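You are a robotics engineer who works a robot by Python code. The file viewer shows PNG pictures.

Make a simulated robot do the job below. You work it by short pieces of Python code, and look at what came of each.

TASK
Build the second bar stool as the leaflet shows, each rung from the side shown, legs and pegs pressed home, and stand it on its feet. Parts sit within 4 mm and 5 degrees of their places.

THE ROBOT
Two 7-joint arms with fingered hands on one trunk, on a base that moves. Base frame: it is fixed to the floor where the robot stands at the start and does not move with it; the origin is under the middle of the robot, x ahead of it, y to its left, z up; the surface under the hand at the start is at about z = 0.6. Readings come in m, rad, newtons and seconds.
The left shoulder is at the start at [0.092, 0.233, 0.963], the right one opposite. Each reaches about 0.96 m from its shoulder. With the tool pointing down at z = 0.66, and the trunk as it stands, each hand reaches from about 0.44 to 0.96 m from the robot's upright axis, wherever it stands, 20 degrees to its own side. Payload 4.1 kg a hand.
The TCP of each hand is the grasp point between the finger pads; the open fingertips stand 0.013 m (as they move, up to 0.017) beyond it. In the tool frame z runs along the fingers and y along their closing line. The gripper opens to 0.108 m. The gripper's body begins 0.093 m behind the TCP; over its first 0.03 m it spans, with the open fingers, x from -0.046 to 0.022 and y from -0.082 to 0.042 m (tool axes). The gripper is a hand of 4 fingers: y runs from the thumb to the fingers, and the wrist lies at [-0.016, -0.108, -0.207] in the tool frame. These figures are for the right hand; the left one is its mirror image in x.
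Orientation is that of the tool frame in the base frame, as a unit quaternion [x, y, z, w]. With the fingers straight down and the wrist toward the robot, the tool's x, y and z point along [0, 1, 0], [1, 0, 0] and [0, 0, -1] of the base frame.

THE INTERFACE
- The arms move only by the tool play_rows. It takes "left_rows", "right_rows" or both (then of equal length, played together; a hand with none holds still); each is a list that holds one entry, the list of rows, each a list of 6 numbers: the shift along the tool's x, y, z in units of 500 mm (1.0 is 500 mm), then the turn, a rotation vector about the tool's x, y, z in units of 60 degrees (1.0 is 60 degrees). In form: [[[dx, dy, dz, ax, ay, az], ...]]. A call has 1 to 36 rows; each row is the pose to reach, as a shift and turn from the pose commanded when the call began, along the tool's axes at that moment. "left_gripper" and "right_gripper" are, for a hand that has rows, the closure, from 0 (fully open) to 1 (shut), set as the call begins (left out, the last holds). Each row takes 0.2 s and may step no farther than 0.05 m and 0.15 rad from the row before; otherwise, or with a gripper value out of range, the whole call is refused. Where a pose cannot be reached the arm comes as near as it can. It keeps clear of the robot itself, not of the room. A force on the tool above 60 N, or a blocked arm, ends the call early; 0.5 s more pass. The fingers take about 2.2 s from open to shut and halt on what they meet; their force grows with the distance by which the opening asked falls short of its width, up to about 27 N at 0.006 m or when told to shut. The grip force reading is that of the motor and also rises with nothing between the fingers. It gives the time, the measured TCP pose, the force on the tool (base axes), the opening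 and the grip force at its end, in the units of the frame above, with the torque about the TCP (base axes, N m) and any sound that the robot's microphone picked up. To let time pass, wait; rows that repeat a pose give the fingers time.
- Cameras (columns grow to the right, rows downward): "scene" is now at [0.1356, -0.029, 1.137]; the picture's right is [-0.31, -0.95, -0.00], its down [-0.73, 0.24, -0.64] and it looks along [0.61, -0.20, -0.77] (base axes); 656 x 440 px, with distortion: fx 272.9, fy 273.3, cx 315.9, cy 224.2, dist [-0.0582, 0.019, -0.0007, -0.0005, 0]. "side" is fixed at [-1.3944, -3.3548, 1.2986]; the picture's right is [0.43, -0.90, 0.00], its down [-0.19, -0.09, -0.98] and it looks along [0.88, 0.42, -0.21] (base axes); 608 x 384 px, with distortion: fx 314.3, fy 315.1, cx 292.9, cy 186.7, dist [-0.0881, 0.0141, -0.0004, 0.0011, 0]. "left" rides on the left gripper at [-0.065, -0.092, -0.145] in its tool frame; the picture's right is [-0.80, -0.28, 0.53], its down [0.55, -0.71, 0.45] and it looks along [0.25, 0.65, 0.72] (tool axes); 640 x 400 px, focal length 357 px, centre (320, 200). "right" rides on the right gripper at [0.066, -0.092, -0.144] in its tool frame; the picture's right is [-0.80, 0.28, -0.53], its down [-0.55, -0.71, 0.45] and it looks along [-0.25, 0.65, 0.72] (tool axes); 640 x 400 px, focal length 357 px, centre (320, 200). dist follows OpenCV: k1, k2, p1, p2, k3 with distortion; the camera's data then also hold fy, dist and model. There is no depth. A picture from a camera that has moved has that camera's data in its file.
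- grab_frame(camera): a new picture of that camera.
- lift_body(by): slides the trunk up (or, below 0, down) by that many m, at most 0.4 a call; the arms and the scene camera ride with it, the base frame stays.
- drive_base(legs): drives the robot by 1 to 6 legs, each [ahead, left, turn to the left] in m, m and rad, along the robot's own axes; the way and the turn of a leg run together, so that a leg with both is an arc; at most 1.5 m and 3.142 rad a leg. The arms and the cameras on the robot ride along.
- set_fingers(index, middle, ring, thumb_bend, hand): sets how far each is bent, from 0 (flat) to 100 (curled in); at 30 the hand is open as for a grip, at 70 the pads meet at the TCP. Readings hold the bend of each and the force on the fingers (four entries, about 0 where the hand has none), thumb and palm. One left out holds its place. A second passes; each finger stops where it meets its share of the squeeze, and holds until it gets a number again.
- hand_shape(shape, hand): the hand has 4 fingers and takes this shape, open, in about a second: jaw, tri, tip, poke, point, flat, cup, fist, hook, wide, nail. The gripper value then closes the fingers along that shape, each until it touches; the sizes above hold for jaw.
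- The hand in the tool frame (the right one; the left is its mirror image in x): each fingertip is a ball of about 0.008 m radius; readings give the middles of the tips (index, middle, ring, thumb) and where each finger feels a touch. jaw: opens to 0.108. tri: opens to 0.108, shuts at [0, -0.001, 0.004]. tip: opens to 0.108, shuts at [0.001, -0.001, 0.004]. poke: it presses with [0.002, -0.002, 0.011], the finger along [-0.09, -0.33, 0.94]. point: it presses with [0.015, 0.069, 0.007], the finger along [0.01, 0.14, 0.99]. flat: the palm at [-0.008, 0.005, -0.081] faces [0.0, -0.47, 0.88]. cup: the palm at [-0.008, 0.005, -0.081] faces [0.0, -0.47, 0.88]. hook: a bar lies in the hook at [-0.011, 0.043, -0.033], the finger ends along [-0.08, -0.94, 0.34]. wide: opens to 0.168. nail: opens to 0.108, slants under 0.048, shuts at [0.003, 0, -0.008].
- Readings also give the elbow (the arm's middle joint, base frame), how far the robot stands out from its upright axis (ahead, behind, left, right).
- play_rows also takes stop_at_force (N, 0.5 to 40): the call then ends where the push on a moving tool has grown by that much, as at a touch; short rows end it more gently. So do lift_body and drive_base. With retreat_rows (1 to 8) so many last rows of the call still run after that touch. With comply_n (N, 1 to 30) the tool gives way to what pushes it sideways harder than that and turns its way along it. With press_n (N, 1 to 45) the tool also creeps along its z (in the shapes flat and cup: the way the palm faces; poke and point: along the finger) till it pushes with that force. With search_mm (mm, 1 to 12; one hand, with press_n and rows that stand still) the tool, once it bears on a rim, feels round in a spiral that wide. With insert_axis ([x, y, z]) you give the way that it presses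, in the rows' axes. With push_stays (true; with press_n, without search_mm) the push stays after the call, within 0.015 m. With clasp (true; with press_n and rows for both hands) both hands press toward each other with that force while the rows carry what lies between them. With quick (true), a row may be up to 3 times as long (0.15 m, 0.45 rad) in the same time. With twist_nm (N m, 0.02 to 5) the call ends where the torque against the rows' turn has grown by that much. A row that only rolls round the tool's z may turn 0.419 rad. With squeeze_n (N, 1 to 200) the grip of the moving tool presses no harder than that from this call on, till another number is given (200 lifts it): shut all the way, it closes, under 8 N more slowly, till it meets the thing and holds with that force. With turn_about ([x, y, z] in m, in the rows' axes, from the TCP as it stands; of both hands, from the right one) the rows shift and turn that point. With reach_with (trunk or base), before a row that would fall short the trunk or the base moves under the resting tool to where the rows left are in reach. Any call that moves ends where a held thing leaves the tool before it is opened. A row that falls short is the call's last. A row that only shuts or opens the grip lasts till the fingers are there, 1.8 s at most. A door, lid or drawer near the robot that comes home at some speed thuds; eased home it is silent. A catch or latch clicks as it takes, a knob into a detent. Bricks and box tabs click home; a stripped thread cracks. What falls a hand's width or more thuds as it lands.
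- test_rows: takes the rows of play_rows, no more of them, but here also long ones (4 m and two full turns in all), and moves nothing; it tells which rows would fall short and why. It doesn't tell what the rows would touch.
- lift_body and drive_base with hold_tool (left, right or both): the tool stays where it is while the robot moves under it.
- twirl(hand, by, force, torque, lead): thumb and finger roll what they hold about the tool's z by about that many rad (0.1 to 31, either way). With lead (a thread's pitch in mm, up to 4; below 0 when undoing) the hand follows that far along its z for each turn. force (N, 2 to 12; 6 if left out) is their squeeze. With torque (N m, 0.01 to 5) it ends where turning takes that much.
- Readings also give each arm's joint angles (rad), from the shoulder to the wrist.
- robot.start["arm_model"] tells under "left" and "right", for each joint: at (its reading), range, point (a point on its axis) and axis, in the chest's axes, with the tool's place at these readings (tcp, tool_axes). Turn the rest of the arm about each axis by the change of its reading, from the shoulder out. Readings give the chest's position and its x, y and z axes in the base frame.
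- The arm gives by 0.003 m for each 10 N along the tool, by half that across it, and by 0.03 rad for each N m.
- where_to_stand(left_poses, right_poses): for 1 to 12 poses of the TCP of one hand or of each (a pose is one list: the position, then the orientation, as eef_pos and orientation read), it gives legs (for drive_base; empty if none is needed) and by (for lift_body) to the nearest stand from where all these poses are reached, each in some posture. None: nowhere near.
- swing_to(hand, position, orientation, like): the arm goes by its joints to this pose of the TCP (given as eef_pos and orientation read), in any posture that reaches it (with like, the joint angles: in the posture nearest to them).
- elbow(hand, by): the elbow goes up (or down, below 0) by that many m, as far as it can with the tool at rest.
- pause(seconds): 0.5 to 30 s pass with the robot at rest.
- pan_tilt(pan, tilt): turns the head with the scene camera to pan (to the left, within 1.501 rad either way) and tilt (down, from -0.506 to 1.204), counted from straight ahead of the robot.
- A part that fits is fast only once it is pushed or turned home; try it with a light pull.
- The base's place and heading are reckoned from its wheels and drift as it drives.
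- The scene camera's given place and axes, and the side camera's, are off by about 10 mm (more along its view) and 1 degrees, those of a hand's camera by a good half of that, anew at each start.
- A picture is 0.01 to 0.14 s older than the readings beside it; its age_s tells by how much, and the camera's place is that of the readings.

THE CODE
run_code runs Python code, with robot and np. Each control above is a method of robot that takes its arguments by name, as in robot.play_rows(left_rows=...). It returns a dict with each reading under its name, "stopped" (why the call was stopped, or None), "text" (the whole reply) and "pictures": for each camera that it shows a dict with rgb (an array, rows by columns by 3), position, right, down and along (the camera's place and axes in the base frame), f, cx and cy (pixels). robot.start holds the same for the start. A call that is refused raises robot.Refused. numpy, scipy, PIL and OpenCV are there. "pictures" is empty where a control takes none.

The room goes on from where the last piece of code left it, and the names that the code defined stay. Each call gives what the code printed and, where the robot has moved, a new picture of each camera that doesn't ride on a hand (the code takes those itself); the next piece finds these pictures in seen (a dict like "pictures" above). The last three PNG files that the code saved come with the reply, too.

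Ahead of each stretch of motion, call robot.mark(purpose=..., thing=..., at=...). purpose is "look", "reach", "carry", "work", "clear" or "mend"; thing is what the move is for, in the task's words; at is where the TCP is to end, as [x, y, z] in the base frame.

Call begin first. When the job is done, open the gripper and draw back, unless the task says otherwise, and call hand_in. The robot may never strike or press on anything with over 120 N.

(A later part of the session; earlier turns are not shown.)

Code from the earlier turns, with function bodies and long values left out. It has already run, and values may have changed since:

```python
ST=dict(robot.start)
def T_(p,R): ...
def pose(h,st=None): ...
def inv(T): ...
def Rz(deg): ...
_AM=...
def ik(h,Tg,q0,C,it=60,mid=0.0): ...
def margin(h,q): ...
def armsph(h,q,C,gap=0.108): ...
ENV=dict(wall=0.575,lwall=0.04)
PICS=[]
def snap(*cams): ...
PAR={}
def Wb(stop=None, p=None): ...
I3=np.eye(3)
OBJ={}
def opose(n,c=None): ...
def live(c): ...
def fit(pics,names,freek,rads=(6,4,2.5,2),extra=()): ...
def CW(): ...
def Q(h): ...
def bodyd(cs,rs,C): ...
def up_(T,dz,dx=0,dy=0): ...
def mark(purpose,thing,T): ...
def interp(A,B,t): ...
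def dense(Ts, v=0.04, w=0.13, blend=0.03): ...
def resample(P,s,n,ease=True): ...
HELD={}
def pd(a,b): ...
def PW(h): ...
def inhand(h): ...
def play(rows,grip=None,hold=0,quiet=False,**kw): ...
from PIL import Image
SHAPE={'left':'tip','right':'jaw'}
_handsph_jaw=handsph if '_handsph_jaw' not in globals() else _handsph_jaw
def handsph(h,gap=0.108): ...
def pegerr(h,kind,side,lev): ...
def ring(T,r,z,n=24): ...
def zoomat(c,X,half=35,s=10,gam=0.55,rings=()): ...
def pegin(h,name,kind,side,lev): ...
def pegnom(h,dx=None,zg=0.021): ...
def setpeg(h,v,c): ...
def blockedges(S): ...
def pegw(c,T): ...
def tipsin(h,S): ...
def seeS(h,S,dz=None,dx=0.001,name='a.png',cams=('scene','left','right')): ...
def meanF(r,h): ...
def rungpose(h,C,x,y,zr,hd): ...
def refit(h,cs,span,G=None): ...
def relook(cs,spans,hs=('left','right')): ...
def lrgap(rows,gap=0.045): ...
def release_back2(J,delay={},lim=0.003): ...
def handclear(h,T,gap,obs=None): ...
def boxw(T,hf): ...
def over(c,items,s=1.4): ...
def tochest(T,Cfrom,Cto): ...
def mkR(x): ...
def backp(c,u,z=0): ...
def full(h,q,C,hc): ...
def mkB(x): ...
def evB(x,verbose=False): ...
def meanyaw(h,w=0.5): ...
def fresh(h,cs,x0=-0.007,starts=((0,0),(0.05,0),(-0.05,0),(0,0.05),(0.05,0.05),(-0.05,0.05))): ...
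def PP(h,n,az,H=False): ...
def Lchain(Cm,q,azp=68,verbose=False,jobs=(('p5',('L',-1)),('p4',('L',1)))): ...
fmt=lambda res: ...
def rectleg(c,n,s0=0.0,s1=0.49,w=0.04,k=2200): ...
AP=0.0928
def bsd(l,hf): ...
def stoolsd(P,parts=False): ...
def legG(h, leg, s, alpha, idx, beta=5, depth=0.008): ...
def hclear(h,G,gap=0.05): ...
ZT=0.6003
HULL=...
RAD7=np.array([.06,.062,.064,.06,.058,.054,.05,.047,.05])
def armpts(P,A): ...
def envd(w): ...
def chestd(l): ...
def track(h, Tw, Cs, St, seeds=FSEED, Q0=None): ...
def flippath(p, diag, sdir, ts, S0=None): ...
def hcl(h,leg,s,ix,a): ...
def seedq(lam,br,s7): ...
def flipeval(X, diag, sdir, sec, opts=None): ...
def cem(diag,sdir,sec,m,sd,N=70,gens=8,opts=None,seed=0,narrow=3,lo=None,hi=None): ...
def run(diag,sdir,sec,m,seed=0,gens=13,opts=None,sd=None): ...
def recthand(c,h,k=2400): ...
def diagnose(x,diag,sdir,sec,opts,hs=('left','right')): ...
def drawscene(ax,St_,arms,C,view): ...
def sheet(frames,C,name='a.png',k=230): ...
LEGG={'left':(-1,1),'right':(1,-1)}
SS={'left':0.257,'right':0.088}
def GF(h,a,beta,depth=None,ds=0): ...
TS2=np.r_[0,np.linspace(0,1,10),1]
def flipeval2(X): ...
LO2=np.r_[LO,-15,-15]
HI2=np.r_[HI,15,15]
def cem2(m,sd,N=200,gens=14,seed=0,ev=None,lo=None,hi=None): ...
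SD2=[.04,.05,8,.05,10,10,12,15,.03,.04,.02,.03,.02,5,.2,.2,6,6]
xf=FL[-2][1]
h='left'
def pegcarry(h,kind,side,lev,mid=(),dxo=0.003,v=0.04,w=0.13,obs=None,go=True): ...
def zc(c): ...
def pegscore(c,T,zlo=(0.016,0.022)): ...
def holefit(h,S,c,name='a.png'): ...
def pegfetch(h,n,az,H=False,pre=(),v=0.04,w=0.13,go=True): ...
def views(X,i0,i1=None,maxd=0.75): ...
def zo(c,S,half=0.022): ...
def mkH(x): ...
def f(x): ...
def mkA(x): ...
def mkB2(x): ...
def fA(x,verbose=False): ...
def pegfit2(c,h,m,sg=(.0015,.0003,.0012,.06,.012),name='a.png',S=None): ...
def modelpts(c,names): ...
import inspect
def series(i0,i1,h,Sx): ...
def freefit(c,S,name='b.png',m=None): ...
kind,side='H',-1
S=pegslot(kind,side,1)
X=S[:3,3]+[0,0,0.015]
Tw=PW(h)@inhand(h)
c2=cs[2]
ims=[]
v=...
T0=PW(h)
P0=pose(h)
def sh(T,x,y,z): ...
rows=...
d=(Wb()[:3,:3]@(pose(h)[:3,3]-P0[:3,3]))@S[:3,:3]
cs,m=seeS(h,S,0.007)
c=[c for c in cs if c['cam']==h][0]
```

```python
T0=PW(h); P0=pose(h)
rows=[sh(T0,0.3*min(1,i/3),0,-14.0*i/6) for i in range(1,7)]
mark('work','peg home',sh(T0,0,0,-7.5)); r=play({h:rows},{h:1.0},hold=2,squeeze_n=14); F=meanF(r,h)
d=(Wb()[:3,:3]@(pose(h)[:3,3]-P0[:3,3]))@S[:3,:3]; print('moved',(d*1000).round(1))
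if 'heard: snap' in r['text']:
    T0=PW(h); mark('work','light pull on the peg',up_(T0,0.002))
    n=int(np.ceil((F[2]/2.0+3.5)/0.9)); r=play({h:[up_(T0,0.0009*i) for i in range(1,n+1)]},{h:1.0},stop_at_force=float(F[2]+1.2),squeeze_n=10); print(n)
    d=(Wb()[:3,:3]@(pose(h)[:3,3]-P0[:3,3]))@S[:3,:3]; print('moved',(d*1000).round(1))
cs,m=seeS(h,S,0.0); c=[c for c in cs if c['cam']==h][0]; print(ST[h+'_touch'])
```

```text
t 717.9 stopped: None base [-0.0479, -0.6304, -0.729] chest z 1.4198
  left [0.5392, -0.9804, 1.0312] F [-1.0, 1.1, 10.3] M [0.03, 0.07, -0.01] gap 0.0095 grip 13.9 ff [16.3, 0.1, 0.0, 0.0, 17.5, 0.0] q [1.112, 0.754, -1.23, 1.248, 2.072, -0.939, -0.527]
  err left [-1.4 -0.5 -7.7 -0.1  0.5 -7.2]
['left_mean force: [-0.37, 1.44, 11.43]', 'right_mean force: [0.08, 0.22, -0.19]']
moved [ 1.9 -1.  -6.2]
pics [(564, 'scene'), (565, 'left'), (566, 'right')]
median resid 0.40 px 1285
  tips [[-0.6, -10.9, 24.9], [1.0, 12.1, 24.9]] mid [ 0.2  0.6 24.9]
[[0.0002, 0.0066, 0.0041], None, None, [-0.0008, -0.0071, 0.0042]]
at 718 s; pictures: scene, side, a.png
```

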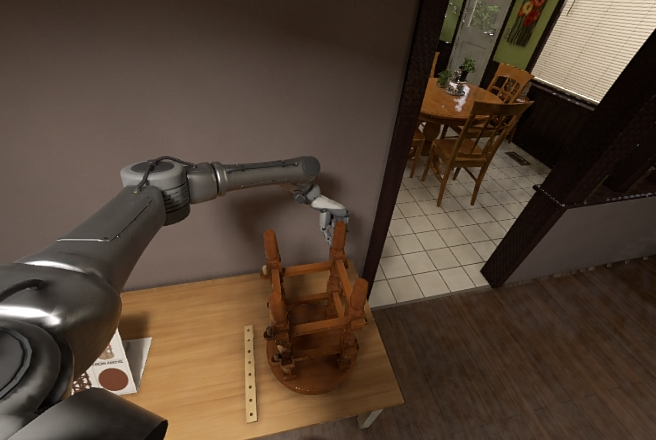

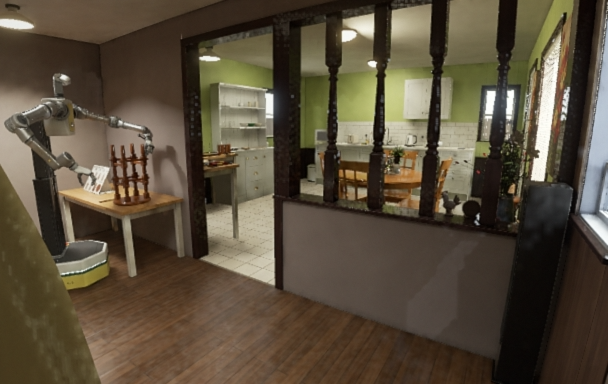

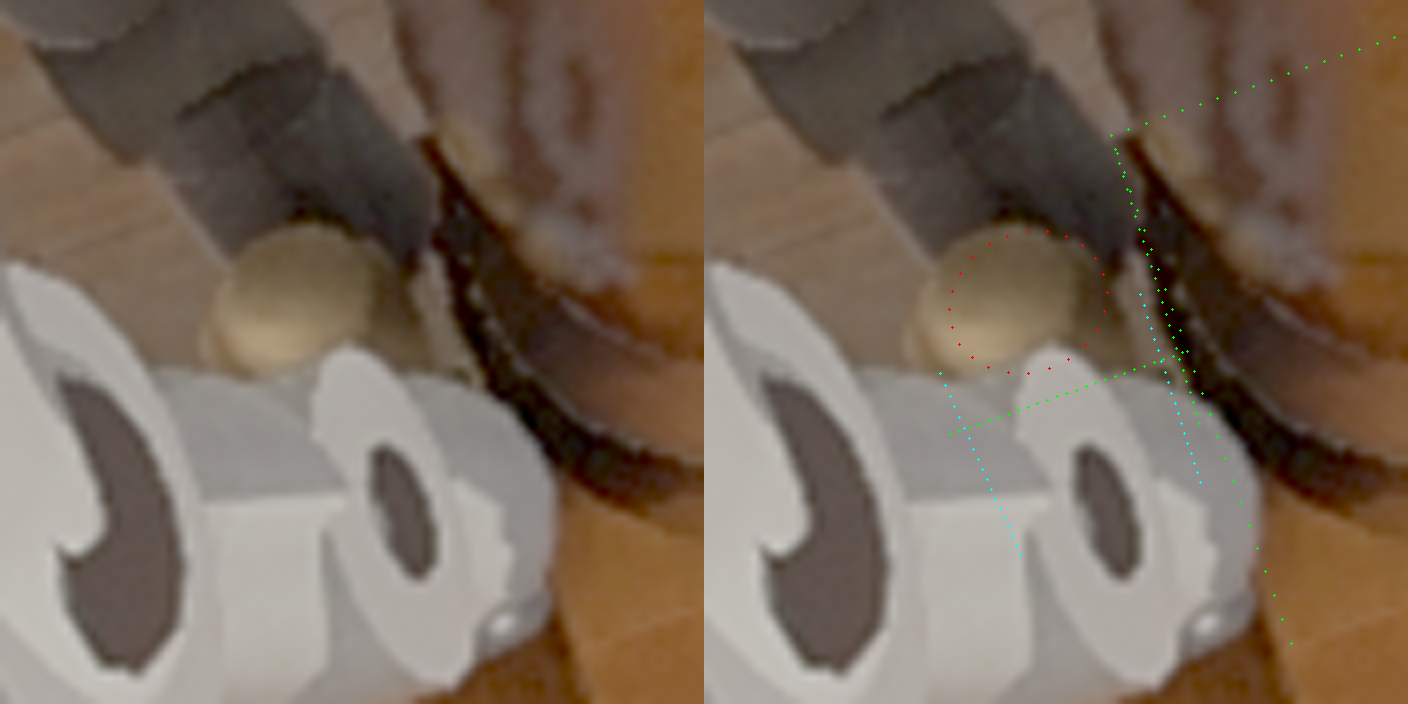

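```python
T0=PW(h); P0=pose(h)
rows=[sh(T0,-0.7,0,-1.2),sh(T0,-1.3,0,-2.4),sh(T0,-1.3,0,-3.4)]
mark('work','peg home',sh(T0,-1,0,-2)); r=play({h:rows},{h:1.0},hold=2,squeeze_n=16); F=meanF(r,h)
d=(Wb()[:3,:3]@(pose(h)[:3,3]-P0[:3,3]))@S[:3,:3]; print('moved',(d*1000).round(1))
if 'heard: snap' in r['text']:
    T0=PW(h); mark('work','light pull on the peg',up_(T0,0.002))
    un=F[2]/1550.
    rows=[up_(T0,un*0.4),up_(T0,un*0.75)]; r=play({h:rows},{h:1.0},hold=2,squeeze_n=10); F=meanF(r,h)
    T0=PW(h); n=int(np.ceil((max(F[2],0)/1.55+3.0)/0.6)); r=play({h:[up_(T0,0.0006*i) for i in range(1,n+1)]},stop_at_force=float(max(F[2],0)+1.2)); print(n)
    d=(Wb()[:3,:3]@(pose(h)[:3,3]-P0[:3,3]))@S[:3,:3]; print('moved',(d*1000).round(1))
cs,m=seeS(h,S,0.0); c=[c for c in cs if c['cam']==h][0]; print(ST[h+'_touch'])
```

```text
t 719.4 stopped: None base [-0.0479, -0.6305, -0.729] chest z 1.4198
  left [0.5391, -0.981, 1.0282] F [2.3, -0.7, 12.3] M [0.04, 0.01, -0.02] gap 0.0095 grip 15.9 ff [18.1, 0.0, 0.0, 0.0, 20.8, 0.0] q [1.108, 0.754, -1.23, 1.25, 2.068, -0.934, -0.531]
  err left [-2.3  0.2 -0.5 -1.9  3.6 -4.7]
['left_mean force: [2.45, 0.02, 12.55]', 'right_mean force: [-0.09, -0.47, -0.3]', 'heard: snap']
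moved [ 0.  -0.6 -3. ]
t 720.7 stopped: None base [-0.0479, -0.6305, -0.729] chest z 1.4204
  left [0.5395, -0.9794, 1.0304] F [1.6, -0.9, 1.7] M [-0.03, -0.05, 0.0] gap 0.0075 grip 10.4 ff [14.6, 0.0, 0.0, 0.0, 10.5, 0.0] q [1.11, 0.763, -1.232, 1.265, 2.063, -0.929, -0.518]
  err left [-1.5 -1.5  3.6 -1.6  2.3 -5. ]
['left_mean force: [1.69, -0.98, 2.37]', 'right_mean force: [-0.13, 0.3, -0.09]']
t 722.3 stopped: stopped in row 5 (left hand): the force on the tool changed by as much as was asked; the commanded pose now lies on the row's line, as far along as the tool got base [-0.0479, -0.6305, -0.729] chest z 1.4204
  left [0.5393, -0.9794, 1.0309] F [3.1, -1.0, -0.8] M [0.0, -0.05, -0.02] gap 0.0076 grip 9.6 ff [11.5, 0.1, 0.0, 0.0, 12.5, 0.2] q [1.108, 0.763, -1.23, 1.269, 2.063, -0.932, -0.518]
  err left [-0.8 -0.9  6.6 -2.2  1.4  1.1]
["stopped in row 5 (left hand): the force on the tool changed by as much as was asked; the commanded pose now lies on the row's line, as far along as the tool got"]
8
moved [-0.1  1.  -0.3]
pics [(567, 'scene'), (568, 'left'), (569, 'right')]
median resid 0.37 px 1292
  tips [[-0.7, -11.4, 23.2], [1.0, 12.2, 23.9]] mid [ 0.1  0.4 23.5]
[[0.0002, 0.0082, 0.005], None, None, [-0.0003, -0.009, 0.0061]]
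at 722 s; pictures: scene, side, a.png
```

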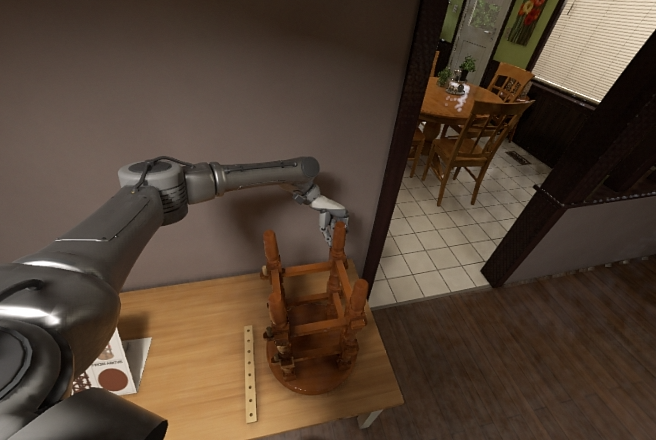

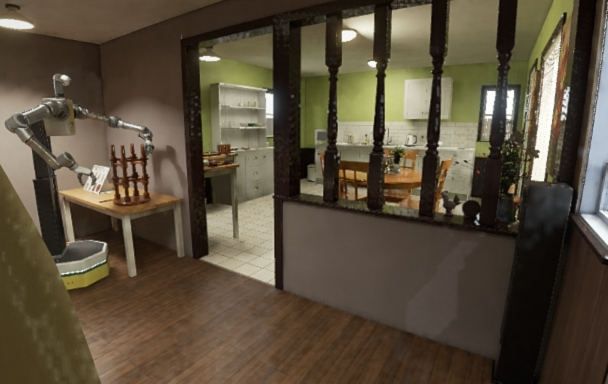

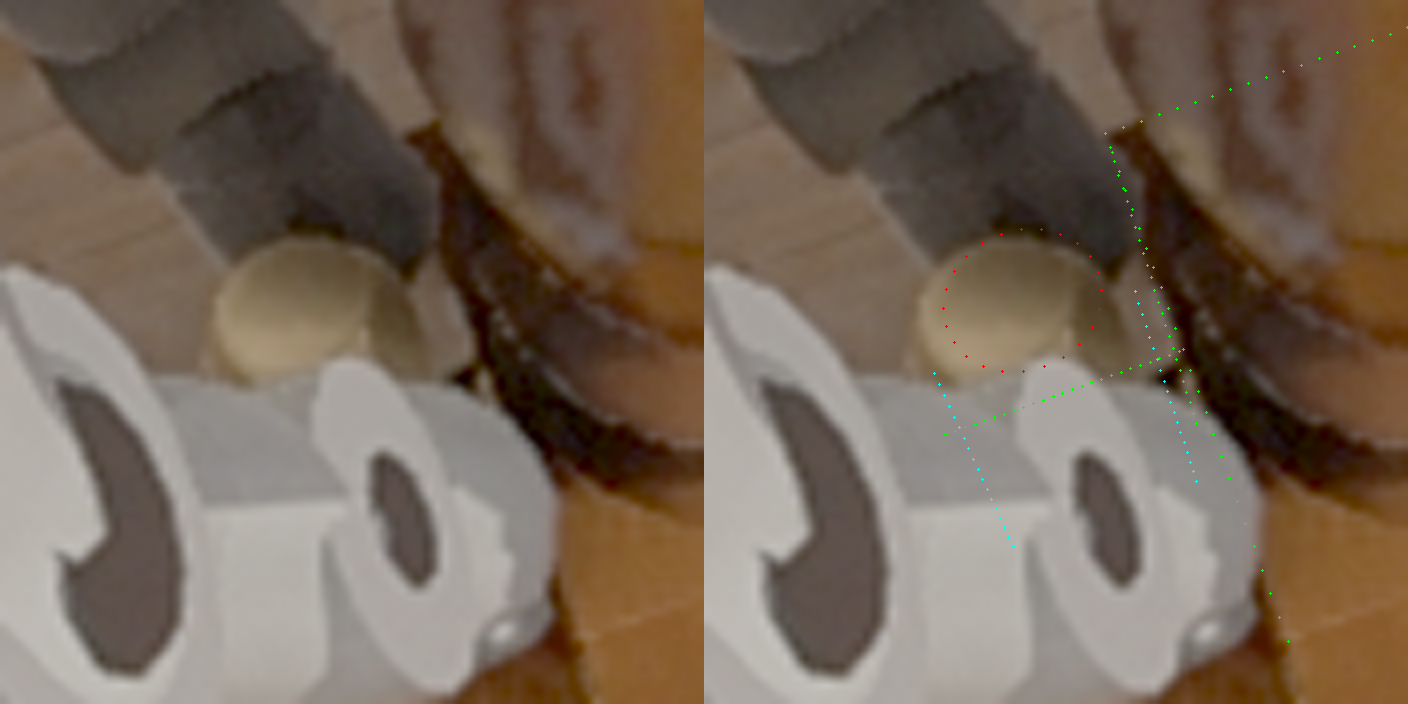

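```python
pegin('left','PH-1','H',-1,1)
T0=PW(h); Ta=up_(T0,0.020); Ta[:3,3]+=S[:3,0]*0.008
mark('clear','peg',Ta)
r=play({h:[sh(T0,0.5,0,-0.5),sh(T0,0.8,0,-0.5),interp(T0,Ta,0.35),Ta]},{h:0.77},squeeze_n=200)
cs,m=seeS(h,S,0.0); c=[c for c in cs if c['cam']==h][0]; T=freefit(c,S)
```

```text
t 724.6 stopped: None base [-0.0479, -0.6305, -0.729] chest z 1.4204
  left [0.5469, -0.9799, 1.0491] F [-0.1, 0.5, 0.2] M [-0.01, 0.0, 0.0] gap 0.0264 grip 0.0 ff [0.0, 0.0, 0.0, 0.0, 0.0, 0.0] q [1.129, 0.775, -1.211, 1.265, 2.068, -0.965, -0.508]
  err left [-0.5 -2.6  1.  -5.4 -1.7 -7.5]
[]
pics [(570, 'scene'), (571, 'left'), (572, 'right')]
median resid 0.35 px 1307
  tips [[6.9, -19.4, 42.2], [8.2, 21.6, 42.8]] mid [ 7.5  1.1 42.5]
  free fit [ 0.   0.2 -0.5] [-0.2  0.1]
at 725 s; pictures: scene, side, a.png
```

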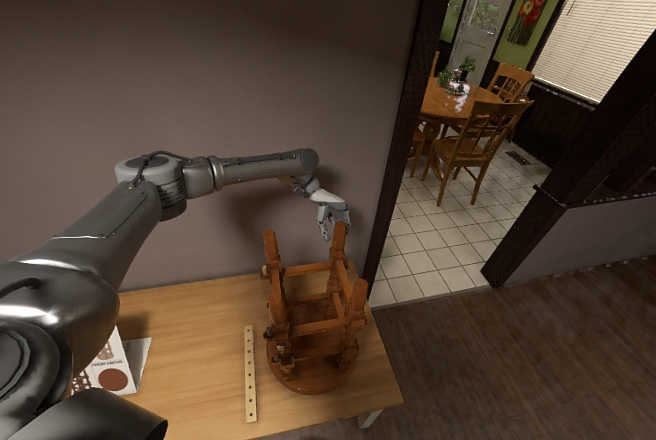

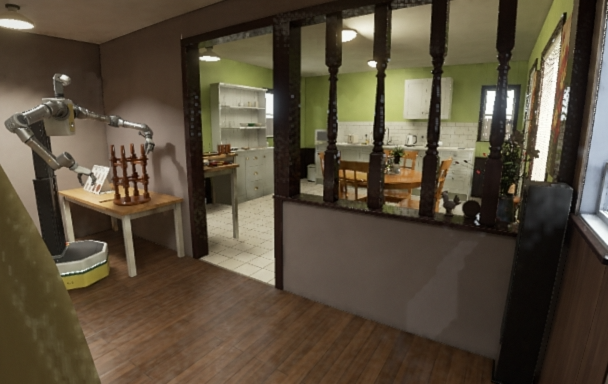

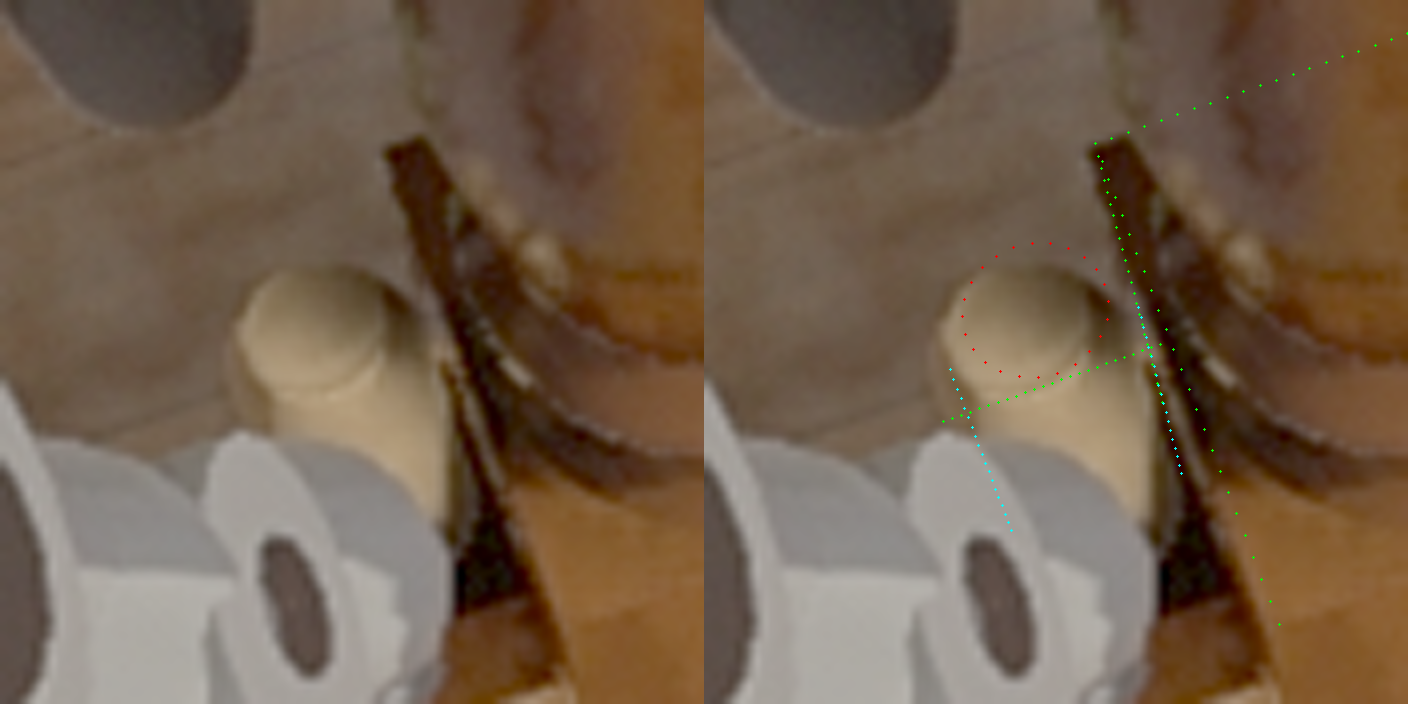

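```python
seen_t=set()
for i,c in enumerate(PICS[:130]):
    st=c.get('st')
    if st is None or st['time'] in seen_t: continue
    seen_t.add(st['time'])
    L=[]
    for hh in('left','right'):
        F=np.array(st[hh+'_ft_force'])
        if np.linalg.norm(F)>2: L.append((hh[0],F.round(1).tolist(),round(st[hh+'_eef_pos'][2],4),st[hh+'_finger_gap'],st[hh+'_gripper_force'],st[hh+'_finger forces']))
    if L: print(i,round(st['time'],1),L,st.get('heard'))
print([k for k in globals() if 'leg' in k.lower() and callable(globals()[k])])
```

```text
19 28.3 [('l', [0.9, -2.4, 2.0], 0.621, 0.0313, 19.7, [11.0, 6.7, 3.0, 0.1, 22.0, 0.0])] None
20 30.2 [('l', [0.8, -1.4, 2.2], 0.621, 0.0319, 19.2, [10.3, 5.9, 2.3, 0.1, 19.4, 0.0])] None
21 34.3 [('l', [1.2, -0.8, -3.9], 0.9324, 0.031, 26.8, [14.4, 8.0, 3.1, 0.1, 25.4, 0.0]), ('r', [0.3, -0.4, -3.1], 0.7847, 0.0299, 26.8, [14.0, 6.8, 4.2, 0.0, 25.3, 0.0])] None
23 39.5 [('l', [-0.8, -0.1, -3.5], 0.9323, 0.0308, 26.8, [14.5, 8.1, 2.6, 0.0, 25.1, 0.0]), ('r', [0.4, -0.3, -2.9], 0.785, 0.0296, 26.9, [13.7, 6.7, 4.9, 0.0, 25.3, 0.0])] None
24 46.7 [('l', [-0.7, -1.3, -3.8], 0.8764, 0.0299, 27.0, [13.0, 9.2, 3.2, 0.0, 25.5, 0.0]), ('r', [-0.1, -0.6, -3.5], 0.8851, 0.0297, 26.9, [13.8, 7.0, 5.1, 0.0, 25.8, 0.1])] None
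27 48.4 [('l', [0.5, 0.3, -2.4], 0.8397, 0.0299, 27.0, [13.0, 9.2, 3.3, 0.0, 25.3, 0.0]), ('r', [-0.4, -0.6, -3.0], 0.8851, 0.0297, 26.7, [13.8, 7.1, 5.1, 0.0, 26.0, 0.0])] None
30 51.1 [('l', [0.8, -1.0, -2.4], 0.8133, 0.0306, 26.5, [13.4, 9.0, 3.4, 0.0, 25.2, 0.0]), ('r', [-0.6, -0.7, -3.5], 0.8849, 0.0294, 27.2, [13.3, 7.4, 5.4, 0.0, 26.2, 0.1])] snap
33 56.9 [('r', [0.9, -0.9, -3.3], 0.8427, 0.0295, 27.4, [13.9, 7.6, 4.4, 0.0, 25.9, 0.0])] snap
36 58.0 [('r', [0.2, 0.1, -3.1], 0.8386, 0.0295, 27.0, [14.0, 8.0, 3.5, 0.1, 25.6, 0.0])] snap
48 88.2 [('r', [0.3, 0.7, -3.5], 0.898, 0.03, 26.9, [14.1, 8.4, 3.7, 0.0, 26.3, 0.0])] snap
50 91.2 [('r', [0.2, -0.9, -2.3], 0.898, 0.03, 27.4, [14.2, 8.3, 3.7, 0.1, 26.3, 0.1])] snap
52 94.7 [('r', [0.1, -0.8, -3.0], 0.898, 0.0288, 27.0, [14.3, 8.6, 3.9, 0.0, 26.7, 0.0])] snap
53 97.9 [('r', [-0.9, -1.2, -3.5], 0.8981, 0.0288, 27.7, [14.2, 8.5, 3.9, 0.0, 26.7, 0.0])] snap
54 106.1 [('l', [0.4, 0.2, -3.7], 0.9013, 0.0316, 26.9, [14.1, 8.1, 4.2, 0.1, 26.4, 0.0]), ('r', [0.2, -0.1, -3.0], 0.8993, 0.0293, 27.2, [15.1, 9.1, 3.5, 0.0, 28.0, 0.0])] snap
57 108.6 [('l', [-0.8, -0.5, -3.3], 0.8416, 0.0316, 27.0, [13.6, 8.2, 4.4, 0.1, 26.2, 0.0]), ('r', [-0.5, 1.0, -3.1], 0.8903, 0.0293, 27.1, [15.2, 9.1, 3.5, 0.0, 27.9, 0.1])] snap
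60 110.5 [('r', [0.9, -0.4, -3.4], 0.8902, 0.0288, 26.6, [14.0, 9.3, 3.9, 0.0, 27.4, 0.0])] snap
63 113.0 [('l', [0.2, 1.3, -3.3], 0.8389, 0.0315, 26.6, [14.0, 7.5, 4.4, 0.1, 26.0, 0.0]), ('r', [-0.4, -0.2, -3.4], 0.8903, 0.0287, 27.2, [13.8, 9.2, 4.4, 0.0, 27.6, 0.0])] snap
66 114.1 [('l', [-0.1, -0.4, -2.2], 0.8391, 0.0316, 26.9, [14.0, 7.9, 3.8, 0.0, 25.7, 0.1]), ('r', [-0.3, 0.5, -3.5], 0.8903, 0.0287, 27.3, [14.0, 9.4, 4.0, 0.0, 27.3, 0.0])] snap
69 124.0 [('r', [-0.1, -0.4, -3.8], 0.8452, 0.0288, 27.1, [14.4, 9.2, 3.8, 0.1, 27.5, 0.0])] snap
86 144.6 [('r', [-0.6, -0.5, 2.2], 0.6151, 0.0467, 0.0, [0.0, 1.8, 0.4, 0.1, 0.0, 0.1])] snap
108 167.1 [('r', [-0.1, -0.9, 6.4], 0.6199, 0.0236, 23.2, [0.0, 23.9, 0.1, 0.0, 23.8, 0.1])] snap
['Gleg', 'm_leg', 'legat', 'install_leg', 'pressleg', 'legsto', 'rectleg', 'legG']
at 725 s; pictures: none, as the robot has not moved
```

```python
def loads(St,G,W=33.,sc=0.116):
    com=St@np.array([0,0,sc,1]); P={h:(St@np.array([LEGG[h][0]*AP,LEGG[h][1]*AP,SS[h],1]))[:3] for h in G}; m=(P['left']+P['right'])/2; Fg=np.array([0,0,-W]); M=np.cross(com[:3]-m,Fg); d=P['left']-P['right']; L=np.linalg.norm(d); u=d/L
    f=np.cross(M,u)/L; out={'left':Fg/2+f,'right':Fg/2-f}
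    return {h:(St@G[h])[:3,:3].T@out[h] for h in G},M@u
G={'left':GF('left',xf[4],xf[16]),'right':GF('right',xf[5],xf[17])}
ts=np.linspace(0,1,9); St=flippath(xf[None,6:14],-1,-1,ts)[0]
for t,T in zip(ts,St):
    l,Mu=loads(T,G); hw=HULL@T[:3,:3].T+T[:3,3]
    print('%3.0f'%(t*180),'L',l['left'].round(0),'R',l['right'].round(0),'twist %.2f'%Mu,'low %.3f'%(hw[:,2].min()-ZT),'pL',(T@G['left'])[:3,3].round(2),'pR',(T@G['right'])[:3,3].round(2))
s,parts,out,Sx=flipeval2(xf[None]); print(s,parts); print(out['left'][2][0].round(2)); print(out['right'][2][0].round(2))
```

```text
0 L [-16.   0.  -4.] R [16.  0.  1.] twist 0.00 low 0.025 pL [ 0.12 -1.1   0.91] pR [ 0.33 -1.26  0.73]
 22 L [-12.   5.  -5.] R [17.  7. -2.] twist -0.00 low 0.032 pL [ 0.12 -1.13  0.91] pR [ 0.35 -1.34  0.85]
 45 L [-7.  9. -5.] R [16. 13. -5.] twist -0.01 low 0.058 pL [ 0.13 -1.16  0.89] pR [ 0.35 -1.39  0.95]
 68 L [-1. 12. -5.] R [11. 16. -7.] twist -0.01 low 0.115 pL [ 0.14 -1.21  0.86] pR [ 0.34 -1.39  1.04]
 90 L [ 6. 12. -3.] R [ 6. 18. -8.] twist -0.01 low 0.191 pL [ 0.16 -1.26  0.84] pR [ 0.31 -1.36  1.1 ]
112 L [12. 12. -1.] R [-1. 16. -8.] twist -0.01 low 0.120 pL [ 0.19 -1.3   0.83] pR [ 0.26 -1.31  1.14]
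135 L [16.  9.  1.] R [-8. 13. -7.] twist -0.01 low 0.054 pL [ 0.23 -1.32  0.83] pR [ 0.19 -1.25  1.14]
158 L [17.  5.  3.] R [-13.   7.  -4.] twist -0.00 low 0.028 pL [ 0.27 -1.3   0.85] pR [ 0.11 -1.21  1.11]
180 L [16.  0.  4.] R [-16.   0.  -1.] twist 0.00 low 0.036 pL [ 0.3  -1.24  0.86] pR [ 0.04 -1.18  1.04]
[0.3055] [[0.3103 0.3012 0.506 ]]
[[ 0.67  1.38 -1.27  1.81 -0.08  1.65 -0.73]
 [ 0.73  1.3  -1.26  1.92 -0.06  1.46 -0.66]
 [ 0.75  1.33 -1.24  1.96 -0.03  1.45 -0.63]
 [ 0.81  1.21 -1.18  1.84 -0.17  1.51 -0.83]
 [ 0.84  1.07 -1.13  1.7  -0.33  1.55 -1.07]
 [ 0.85  0.95 -1.08  1.57 -0.48  1.53 -1.34]
 [ 0.86  0.85 -1.02  1.46 -0.62  1.45 -1.61]
 [ 0.85  0.78 -0.95  1.39 -0.74  1.31 -1.87]
 [ 0.82  0.75 -0.87  1.38 -0.86  1.12 -2.09]
 [ 0.76  0.77 -0.78  1.45 -0.98  0.89 -2.27]
 [ 0.67  0.87 -0.68  1.6  -1.14  0.63 -2.37]
 [ 0.55  1.07 -0.64  1.81 -1.4   0.29 -2.3 ]
 [ 0.47  1.   -0.61  1.77 -1.36  0.29 -2.45]
 [ 0.34  1.03 -0.42  1.76 -1.14  0.43 -2.68]]
[[ 0.81  0.68 -1.34  1.64  0.15  0.39 -0.74]
 [ 0.91  0.53 -1.38  1.41  0.2   0.45 -0.73]
 [ 0.94  0.55 -1.37  1.46  0.2   0.42 -0.7 ]
 [ 1.06  0.72 -1.32  1.55  0.09  0.33 -0.77]
 [ 1.19  0.84 -1.32  1.59 -0.03  0.29 -0.84]
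 [ 1.32  0.93 -1.34  1.61 -0.15  0.27 -0.93]
 [ 1.42  0.99 -1.34  1.66 -0.29  0.26 -1.04]
 [ 1.47  1.03 -1.31  1.73 -0.43  0.25 -1.19]
 [ 1.44  1.04 -1.22  1.83 -0.58  0.24 -1.38]
 [ 1.31  1.   -1.06  1.94 -0.72  0.27 -1.65]
 [ 1.08  0.89 -0.85  2.03 -0.82  0.41 -2.01]
 [ 0.81  0.69 -0.7   2.05 -0.85  0.68 -2.5 ]
 [ 0.74  0.67 -0.72  2.04 -0.87  0.71 -2.57]
 [ 0.71  0.69 -0.63  1.89 -0.75  0.89 -2.69]]
at 725 s; pictures: none, as the robot has not moved
```

```python
C0=CW(); print(C0.round(4)); print(PW('right').round(3),Q('right'),Q('left'))
CF=up_(C0,-0.40); yaw0=np.degrees(np.arctan2(C0[1,0],C0[0,0]))
OFFU=np.array([0,-0.04,-0.075])
def appclear(h,G,gap=0.10,off=OFFU,n=5,full=False):
    c,r=handsph(h,gap) if SHAPE[h]=='jaw' else (lambda cr:(cr[0]*[-1 if h=='left' else 1,1,1],cr[1]))(_handsph_jaw('right',gap))
    c=np.r_[c,[[-0.016*(1 if h=='right' else -1),-0.108,-0.207]]]; r=np.r_[r,0.05]
    P=(c[None]+np.linspace(0,1,n)[:,None,None]*off)@G[:3,:3].T+G[:3,3]; D=stoolsd(P,True)-r[None,:,None]
    if full: return D
    return D[...,:4].min(),D[...,4].min()
for hh,a,b in(('left',xf[4],xf[16]),('right',xf[5],xf[17])):
    for da in(-20,-10,0,10,20):
        for gp in(0.08,0.108):
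            D=appclear(hh,GF(hh,a+da,b),gp,full=True); i=np.unravel_index(D[...,:4].argmin(),D[...,:4].shape); j=np.unravel_index(D[...,4].argmin(),D[...,4].shape)
            print(hh,round(a+da),gp,'min %.3f'%D[...,:4].min(),tuple(map(int,i)),'peg %.3f'%D[...,4].min(),tuple(map(int,j)))
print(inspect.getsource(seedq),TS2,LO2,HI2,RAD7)
```

```text
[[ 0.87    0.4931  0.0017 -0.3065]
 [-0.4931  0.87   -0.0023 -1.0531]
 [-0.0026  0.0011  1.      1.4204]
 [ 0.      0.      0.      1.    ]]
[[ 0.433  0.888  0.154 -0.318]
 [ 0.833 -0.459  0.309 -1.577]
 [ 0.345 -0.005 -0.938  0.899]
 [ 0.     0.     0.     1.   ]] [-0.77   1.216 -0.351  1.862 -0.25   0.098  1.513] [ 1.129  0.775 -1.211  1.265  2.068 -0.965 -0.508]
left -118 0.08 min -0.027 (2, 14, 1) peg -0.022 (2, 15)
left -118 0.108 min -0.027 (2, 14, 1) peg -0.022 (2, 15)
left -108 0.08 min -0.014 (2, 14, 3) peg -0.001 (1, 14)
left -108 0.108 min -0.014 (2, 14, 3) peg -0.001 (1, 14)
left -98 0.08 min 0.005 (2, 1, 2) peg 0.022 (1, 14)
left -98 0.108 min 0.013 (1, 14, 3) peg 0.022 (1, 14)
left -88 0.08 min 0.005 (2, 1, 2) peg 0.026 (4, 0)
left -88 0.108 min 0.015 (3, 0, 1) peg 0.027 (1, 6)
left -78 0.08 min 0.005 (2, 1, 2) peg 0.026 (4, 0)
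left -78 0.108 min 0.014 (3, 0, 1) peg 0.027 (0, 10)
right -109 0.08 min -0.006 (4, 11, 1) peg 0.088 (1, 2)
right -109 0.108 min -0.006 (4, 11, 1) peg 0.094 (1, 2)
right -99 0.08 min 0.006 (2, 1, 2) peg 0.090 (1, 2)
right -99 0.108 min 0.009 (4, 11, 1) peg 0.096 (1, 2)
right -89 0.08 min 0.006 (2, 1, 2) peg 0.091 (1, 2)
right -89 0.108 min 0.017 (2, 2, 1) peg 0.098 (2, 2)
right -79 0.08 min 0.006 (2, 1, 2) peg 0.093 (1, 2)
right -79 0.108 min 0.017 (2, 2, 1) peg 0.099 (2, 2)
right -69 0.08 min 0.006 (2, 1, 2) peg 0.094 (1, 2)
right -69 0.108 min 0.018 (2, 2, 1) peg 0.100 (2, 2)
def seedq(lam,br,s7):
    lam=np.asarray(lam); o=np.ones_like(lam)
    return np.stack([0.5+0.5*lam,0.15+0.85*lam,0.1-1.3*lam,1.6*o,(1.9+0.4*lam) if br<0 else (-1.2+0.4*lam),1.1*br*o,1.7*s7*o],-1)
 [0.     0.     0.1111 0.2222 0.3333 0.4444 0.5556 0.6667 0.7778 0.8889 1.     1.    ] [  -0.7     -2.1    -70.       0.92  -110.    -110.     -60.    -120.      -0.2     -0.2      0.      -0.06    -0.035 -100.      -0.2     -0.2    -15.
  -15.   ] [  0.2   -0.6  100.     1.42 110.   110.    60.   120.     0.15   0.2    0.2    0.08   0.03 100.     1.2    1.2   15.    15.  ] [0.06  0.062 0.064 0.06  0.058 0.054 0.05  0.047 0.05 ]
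at 725 s; pictures: none, as the robot has not moved
```

```python
SHAPE_real=dict(SHAPE); SHAPE['left']='jaw'
def flipeval3(X):
    # X: aL,aR, 8 path values, lamL,lamR,betaL,betaR ; stand fixed at CF
    N=len(X); Cs=np.repeat(CF[None],N,0); St=flippath(X[:,2:10],-1,-1,TS2); St[:,0,2,3]-=0.025; St[:,-1,2,3]-=0.036; out={}; Sx=np.concatenate([St[:,:1],St,St[:,-1:]],1)
    for h,col in(('left',0),('right',1)):
        G=np.array([GF(h,x[col],x[col+12]) for x in X]); Tw=Sx@G[:,None]; Tw[:,0]=Tw[:,0]@T_(OFFU*1.2,I3); Tw[:,-1]=Tw[:,-1]@T_(OFFU*1.2,I3)
        r=list(track(h,Tw,Cs,Sx,Q0=seedq(X[:,col+10],1,-1))); ac=np.array([appclear(h,g,0.108) for g in G]); q6=r[2][:,:,5].min(1)
        r[0]=np.minimum.reduce([r[0],(ac[:,0]-0.005)*42,(ac[:,1]-0.012)*30,q6+0.12]); out[h]=r
    hw=HULL@St[...,:3,:3].transpose(0,1,3,2)+St[...,None,:3,3]; Cl_=np.linalg.inv(Cs)[:,None]@St; hl=HULL@Cl_[...,:3,:3].transpose(0,1,3,2)+Cl_[...,None,:3,3]
    ss=np.minimum(np.minimum((ENV['wall']-hw[...,0]).min((1,2))*7,chestd(hl).min((1,2))*6),envd(hw[:,1:-1]).min((1,2))*20)
    parts=np.c_[out['left'][0],out['right'][0],ss]
    return np.minimum(parts,0.5).min(1)+0.2*np.minimum(parts,0.5).mean(1)-0.5*np.abs(np.sin(np.radians(X[:,9])))-0.0004*np.abs(X[:,3])-0.0015*np.abs(X[:,12:14]).sum(1)-0.3*X[:,6],parts,out,Sx
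m0=xf[4:].copy(); m0[0]=-90; m0[1]=-86
lo3=LO2[4:].copy(); hi3=HI2[4:].copy(); sd3=np.array(SD2[4:])*0.6
import time as _t; t0=_t.time(); FL3=[]
for sd_ in(0,1):
    x,s=cem2(m0,sd3,N=160,gens=14,seed=sd_,ev=flipeval3,lo=lo3,hi=hi3); FL3.append((s,x)); print(round(s,3),flipeval3(x[None])[1],x.round(3),_t.time()-t0)
```

```text
0.307 [[0.2939 0.2997 0.506 ]] [-93.999 -79.932 -26.599  44.627   0.049  -0.149   0.033  -0.059  -0.031   0.466   0.764   1.2    14.559  -4.135] 22.211689710617065
0.307 [[0.2946 0.2977 0.3542]] [-94.407 -81.85  -26.333  48.472   0.015  -0.12    0.011  -0.042  -0.019   0.133   0.787   1.184  13.549  -4.271] 44.588518381118774
at 725 s; pictures: none, as the robot has not moved
```

```python
x3=FL3[0][1]; s,parts,out,Sx=flipeval3(x3[None])
print(out['left'][2][0].round(2)); print(out['right'][2][0].round(2)); print(_AM['left']['rng'],_AM['right']['rng'])
G={'left':GF('left',x3[0],x3[12]),'right':GF('right',x3[1],x3[13])}
for hh in G: print(hh,appclear(hh,G[hh],0.108),hclear(hh,G[hh],0.036))
def flipsim(St,G,q0,C,verbose=True,rows=None):
    q={h:np.array(q0[h]) for h in G}; L=[]; QQ=[]
    for i,T in enumerate(St):
        rec={}; Sp={}
        for h in G:
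            Tg=T@G[h] if rows is None else rows[h][i]
            qn,a,b=ik(h,Tg,q[h],C,25); dq=np.abs(qn-q[h]).max(); q[h]=qn; cs,rs=armsph(h,qn,C,0.036); Sp[h]=(cs,rs); Ti=inv(T)
            ds=(stoolsd(cs[16:]@Ti[:3,:3].T+Ti[:3,3])-rs[16:]).min(); de=(envd(cs)-rs).min(); db=bodyd(cs,rs,C).min(); dc=pd((cs[14:16],rs[14:16]),(cs[23:32],rs[23:32])).min()
            rec[h]=(margin(h,qn),max(a,b*.3),dq,ds,de,db,dc)
        hw=HULL@T[:3,:3].T+T[:3,3]; Ci=inv(C)
        L.append(rec['left']+rec['right']+(pd(Sp['left'],Sp['right']).min(),envd(hw).min(),chestd(hw@Ci[:3,:3].T+Ci[:3,3]).min())); QQ.append((q['left'].copy(),q['right'].copy()))
    L=np.array(L)
    if verbose:
        for k,h in enumerate(G):
            l=L[:,7*k:7*k+7]; print(h,'margin %.2f err %.4f dq %.2f arm-stool %.3f env %.3f@%d body %.3f cam-forearm %.3f'%(l[:,0].min(),l[:,1].max(),l[1:,2].max(),l[:,3].min(),l[:,4].min(),l[:,4].argmin(),l[:,5].min(),l[:,6].min()),q[h].round(2))
        print('l-r %.3f stool-env %.3f stool-chest %.3f'%(L[:,14].min(),L[:,15].min(),L[:,16].min()))
    return L,QQ
ts=np.linspace(0,1,41); St=flippath(x3[None,2:10],-1,-1,ts)[0]
qg={hh:out[hh][2][0][1] for hh in G}; L,QQ=flipsim(St,G,qg,CF)
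sheet([(St[i],{'left':QQ[i][0],'right':QQ[i][1]}) for i in(0,10,20,30,40)],CF)
print([(St[-1]@np.array([a*AP,b*AP,0.48,1]))[:3].round(3) for a in(-1,1) for b in(-1,1)])
```

```text
[[ 0.59  1.32 -1.13  1.65 -0.09  1.71 -0.67]
 [ 0.59  1.3  -1.12  1.94 -0.09  1.41 -0.64]
 [ 0.61  1.34 -1.1   1.98 -0.06  1.39 -0.61]
 [ 0.71  1.16 -1.06  1.82 -0.21  1.49 -0.77]
 [ 0.78  0.99 -1.03  1.63 -0.37  1.57 -1.02]
 [ 0.82  0.84 -0.99  1.46 -0.53  1.59 -1.31]
 [ 0.84  0.73 -0.94  1.32 -0.67  1.54 -1.62]
 [ 0.85  0.65 -0.88  1.24 -0.79  1.41 -1.9 ]
 [ 0.81  0.63 -0.8   1.25 -0.9   1.22 -2.13]
 [ 0.74  0.67 -0.7   1.37 -1.02  0.97 -2.31]
 [ 0.62  0.79 -0.59  1.58 -1.19  0.69 -2.39]
 [ 0.44  1.04 -0.52  1.86 -1.48  0.33 -2.28]
 [ 0.37  0.97 -0.51  1.82 -1.42  0.33 -2.43]
 [ 0.09  1.07 -0.25  1.93 -1.15  0.43 -2.69]]
[[ 0.96  0.71 -1.49  1.37  0.13  0.8  -0.64]
 [ 1.01  0.49 -1.5   1.24  0.16  0.71 -0.64]
 [ 1.03  0.52 -1.48  1.3   0.16  0.67 -0.61]
 [ 1.16  0.72 -1.43  1.4   0.05  0.56 -0.67]
 [ 1.29  0.86 -1.44  1.45 -0.07  0.5  -0.73]
 [ 1.43  0.96 -1.46  1.49 -0.22  0.45 -0.8 ]
 [ 1.54  1.03 -1.47  1.56 -0.37  0.4  -0.9 ]
 [ 1.61  1.08 -1.46  1.67 -0.53  0.33 -1.02]
 [ 1.6   1.12 -1.39  1.82 -0.68  0.25 -1.2 ]
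 [ 1.46  1.13 -1.22  1.99 -0.82  0.2  -1.46]
 [ 1.14  1.02 -0.94  2.12 -0.93  0.28 -1.86]
 [ 0.76  0.74 -0.7   2.15 -0.94  0.58 -2.43]
 [ 0.67  0.71 -0.71  2.13 -0.95  0.61 -2.51]
 [ 0.52  0.83 -0.51  2.06 -0.74  0.86 -2.69]]
[[-1.1519  2.9671]
 [-0.4014  2.5656]
 [-2.5656  2.5656]
 [ 0.0349  2.5133]
 [-2.8623  2.8623]
 [-2.0071  2.0071]
 [-3.002   3.002 ]] [[-1.1519  2.9671]
 [-0.4014  2.5656]
 [-2.5656  2.5656]
 [ 0.0349  2.5133]
 [-2.8623  2.8623]
 [-2.0071  2.0071]
 [-3.002   3.002 ]]
left (np.float64(0.01638064250419488), np.float64(0.02743682265621408)) (np.float64(0.02210428386472662), (np.int64(2), np.int64(1)))
right (np.float64(0.016538528675458603), np.float64(0.0987198545820871)) (np.float64(0.017994903878346805), (np.int64(5), np.int64(1)))
left margin 0.42 err 0.0001 dq 0.09 arm-stool 0.052 env 0.107@40 body 0.176 cam-forearm 0.000 [ 0.44  1.05 -0.54  1.86 -1.47  0.32 -2.28]
right margin 0.36 err 0.0000 dq 0.15 arm-stool 0.071 env 0.052@0 body 0.159 cam-forearm 0.000 [ 0.76  0.75 -0.71  2.15 -0.93  0.57 -2.44]
l-r 0.185 stool-env 0.025 stool-chest 0.104
[array([ 0.159, -1.336,  0.636]), array([ 0.291, -1.206,  0.636]), array([ 0.029, -1.204,  0.636]), array([ 0.161, -1.073,  0.636])]
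at 725 s; pictures: a.png
```

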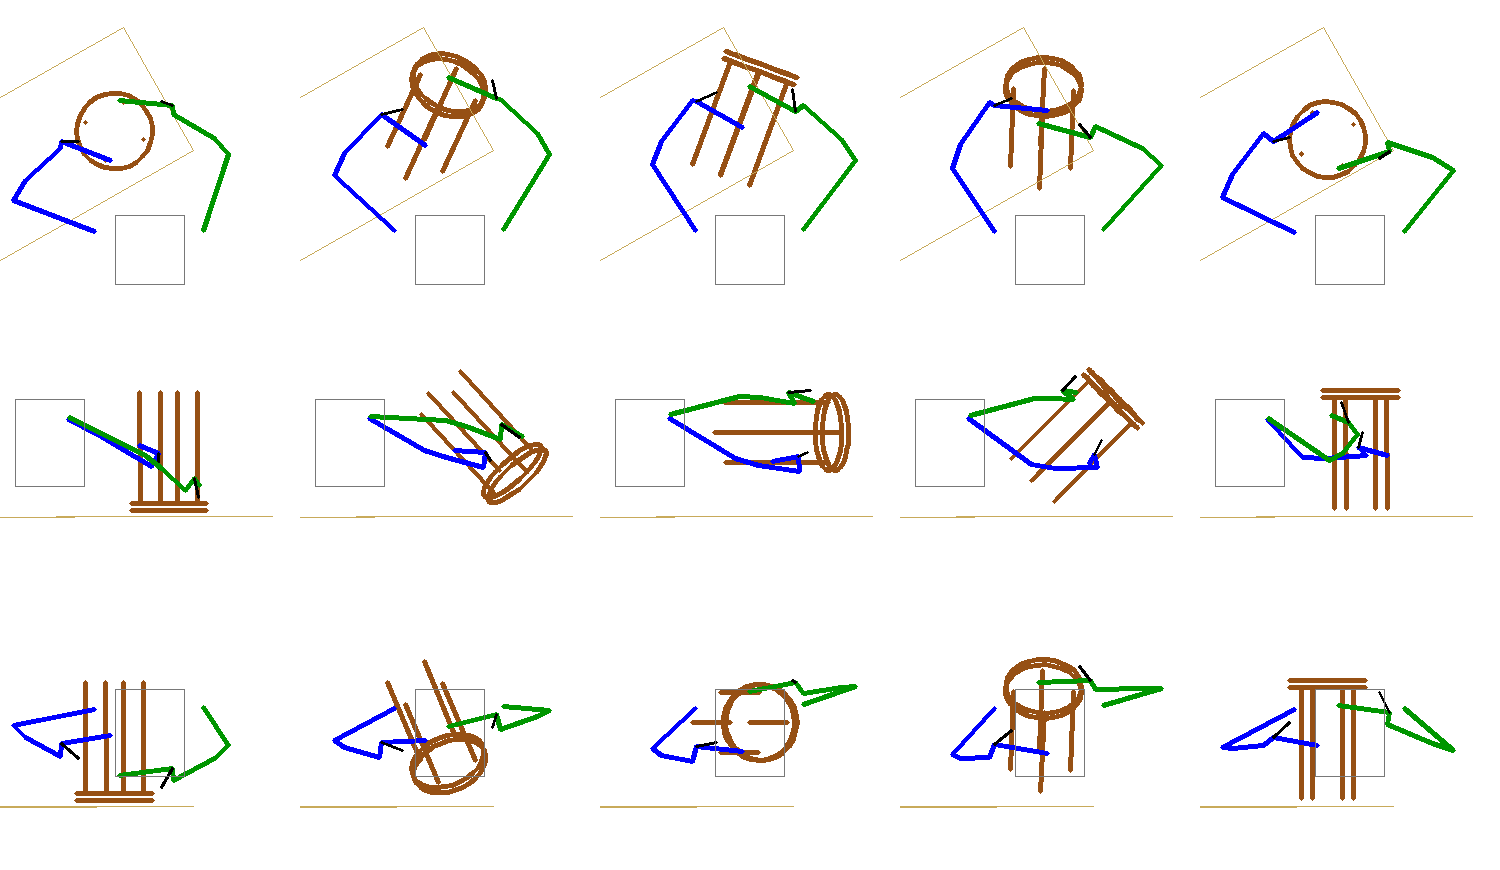

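```python
print(L[::5,6].round(3),L[::5,13].round(3))
S0=opose('S'); S0i=inv(S0); GW={hh:S0@G[hh] for hh in G}; print(S0.round(4))
def worldclear(h,q,C,gap=0.108):
    cs,rs=armsph(h,q,C,gap); return (stoolsd(cs@S0i[:3,:3].T+S0i[:3,3])-rs).min(),(envd(cs)-rs).min(),bodyd(cs,rs,C).min()
def prepre(h,p):
    T=GW[h]@T_(OFFU,I3); T=T_(T[:3,3]+[p[0],p[1],p[2]],Rz(p[3])@T[:3,:3]); return T
def evalpp(h,p,verbose=False):
    # track backwards from the grasp
    q=qg[h].copy(); Ts=[GW[h],GW[h]@T_(OFFU*0.9,I3),prepre(h,p)]; D=dense(Ts,0.03,0.12,0.02); rows=resample(D[0],D[1],9,False); mm=9; cl=9
    for T in rows:
        q,a,b=ik(h,T,q,CF,20); mm=min(mm,margin(h,q)-30*max(a-0.001,0)); d=worldclear(h,q,CF); cl=min(cl,d[0],d[1]-0.01,d[2])
    cd=9
    for dz in np.arange(0,0.401,0.02): d=worldclear(h,q,up_(CF,dz)); cd=min(cd,d[0],d[1])
    if verbose: print(h,p.round(3),'margin %.2f approach %.3f descent %.3f'%(mm,cl,cd),q.round(2))
    return min(mm,0.3)+min(cl,0.017)*30+min(cd,0.04)*15-1.0*np.linalg.norm(p[:3])-0.002*abs(p[3]),q
PPp={};QPP={}
for hh,m in(('left',np.array([0.0,0.04,0,10.])),('right',np.array([0.0,-0.08,0.0,0]))):
    rs=np.random.RandomState(0); best=(evalpp(hh,m)[0],m)
    for sg in(1,0.5,0.25):
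        for i in range(60):
            p=best[1]+sg*np.array([.025,.025,.008,10])*rs.randn(4); s=evalpp(hh,p)[0]
            if s>best[0]: best=(s,p)
    PPp[hh]=best[1]; QPP[hh]=evalpp(hh,best[1],True)[1]; print(prepre(hh,best[1])[:3,3].round(3))
```

```text
[0.    0.008 0.019 0.031 0.042 0.049 0.053 0.055 0.053] [0.    0.003 0.006 0.009 0.013 0.02  0.029 0.042 0.055]
[[ 0.9999  0.0172  0.      0.2186]
 [-0.0172  0.9999  0.     -1.1735]
 [ 0.      0.      1.      0.6319]
 [ 0.      0.      0.      1.    ]]
left [-0.025  0.06  -0.023  1.65 ] margin 0.30 approach 0.017 descent 0.052 [ 0.44  1.44 -1.13  1.75 -0.12  1.71 -0.81]
[ 0.158 -0.986  0.843]
right [-0.002 -0.064 -0.003 -0.017] margin 0.93 approach 0.017 descent 0.045 [ 0.98  0.71 -1.52  1.22  0.15  0.95 -0.63]
[ 0.274 -1.391  0.711]
at 725 s; pictures: none, as the robot has not moved
```

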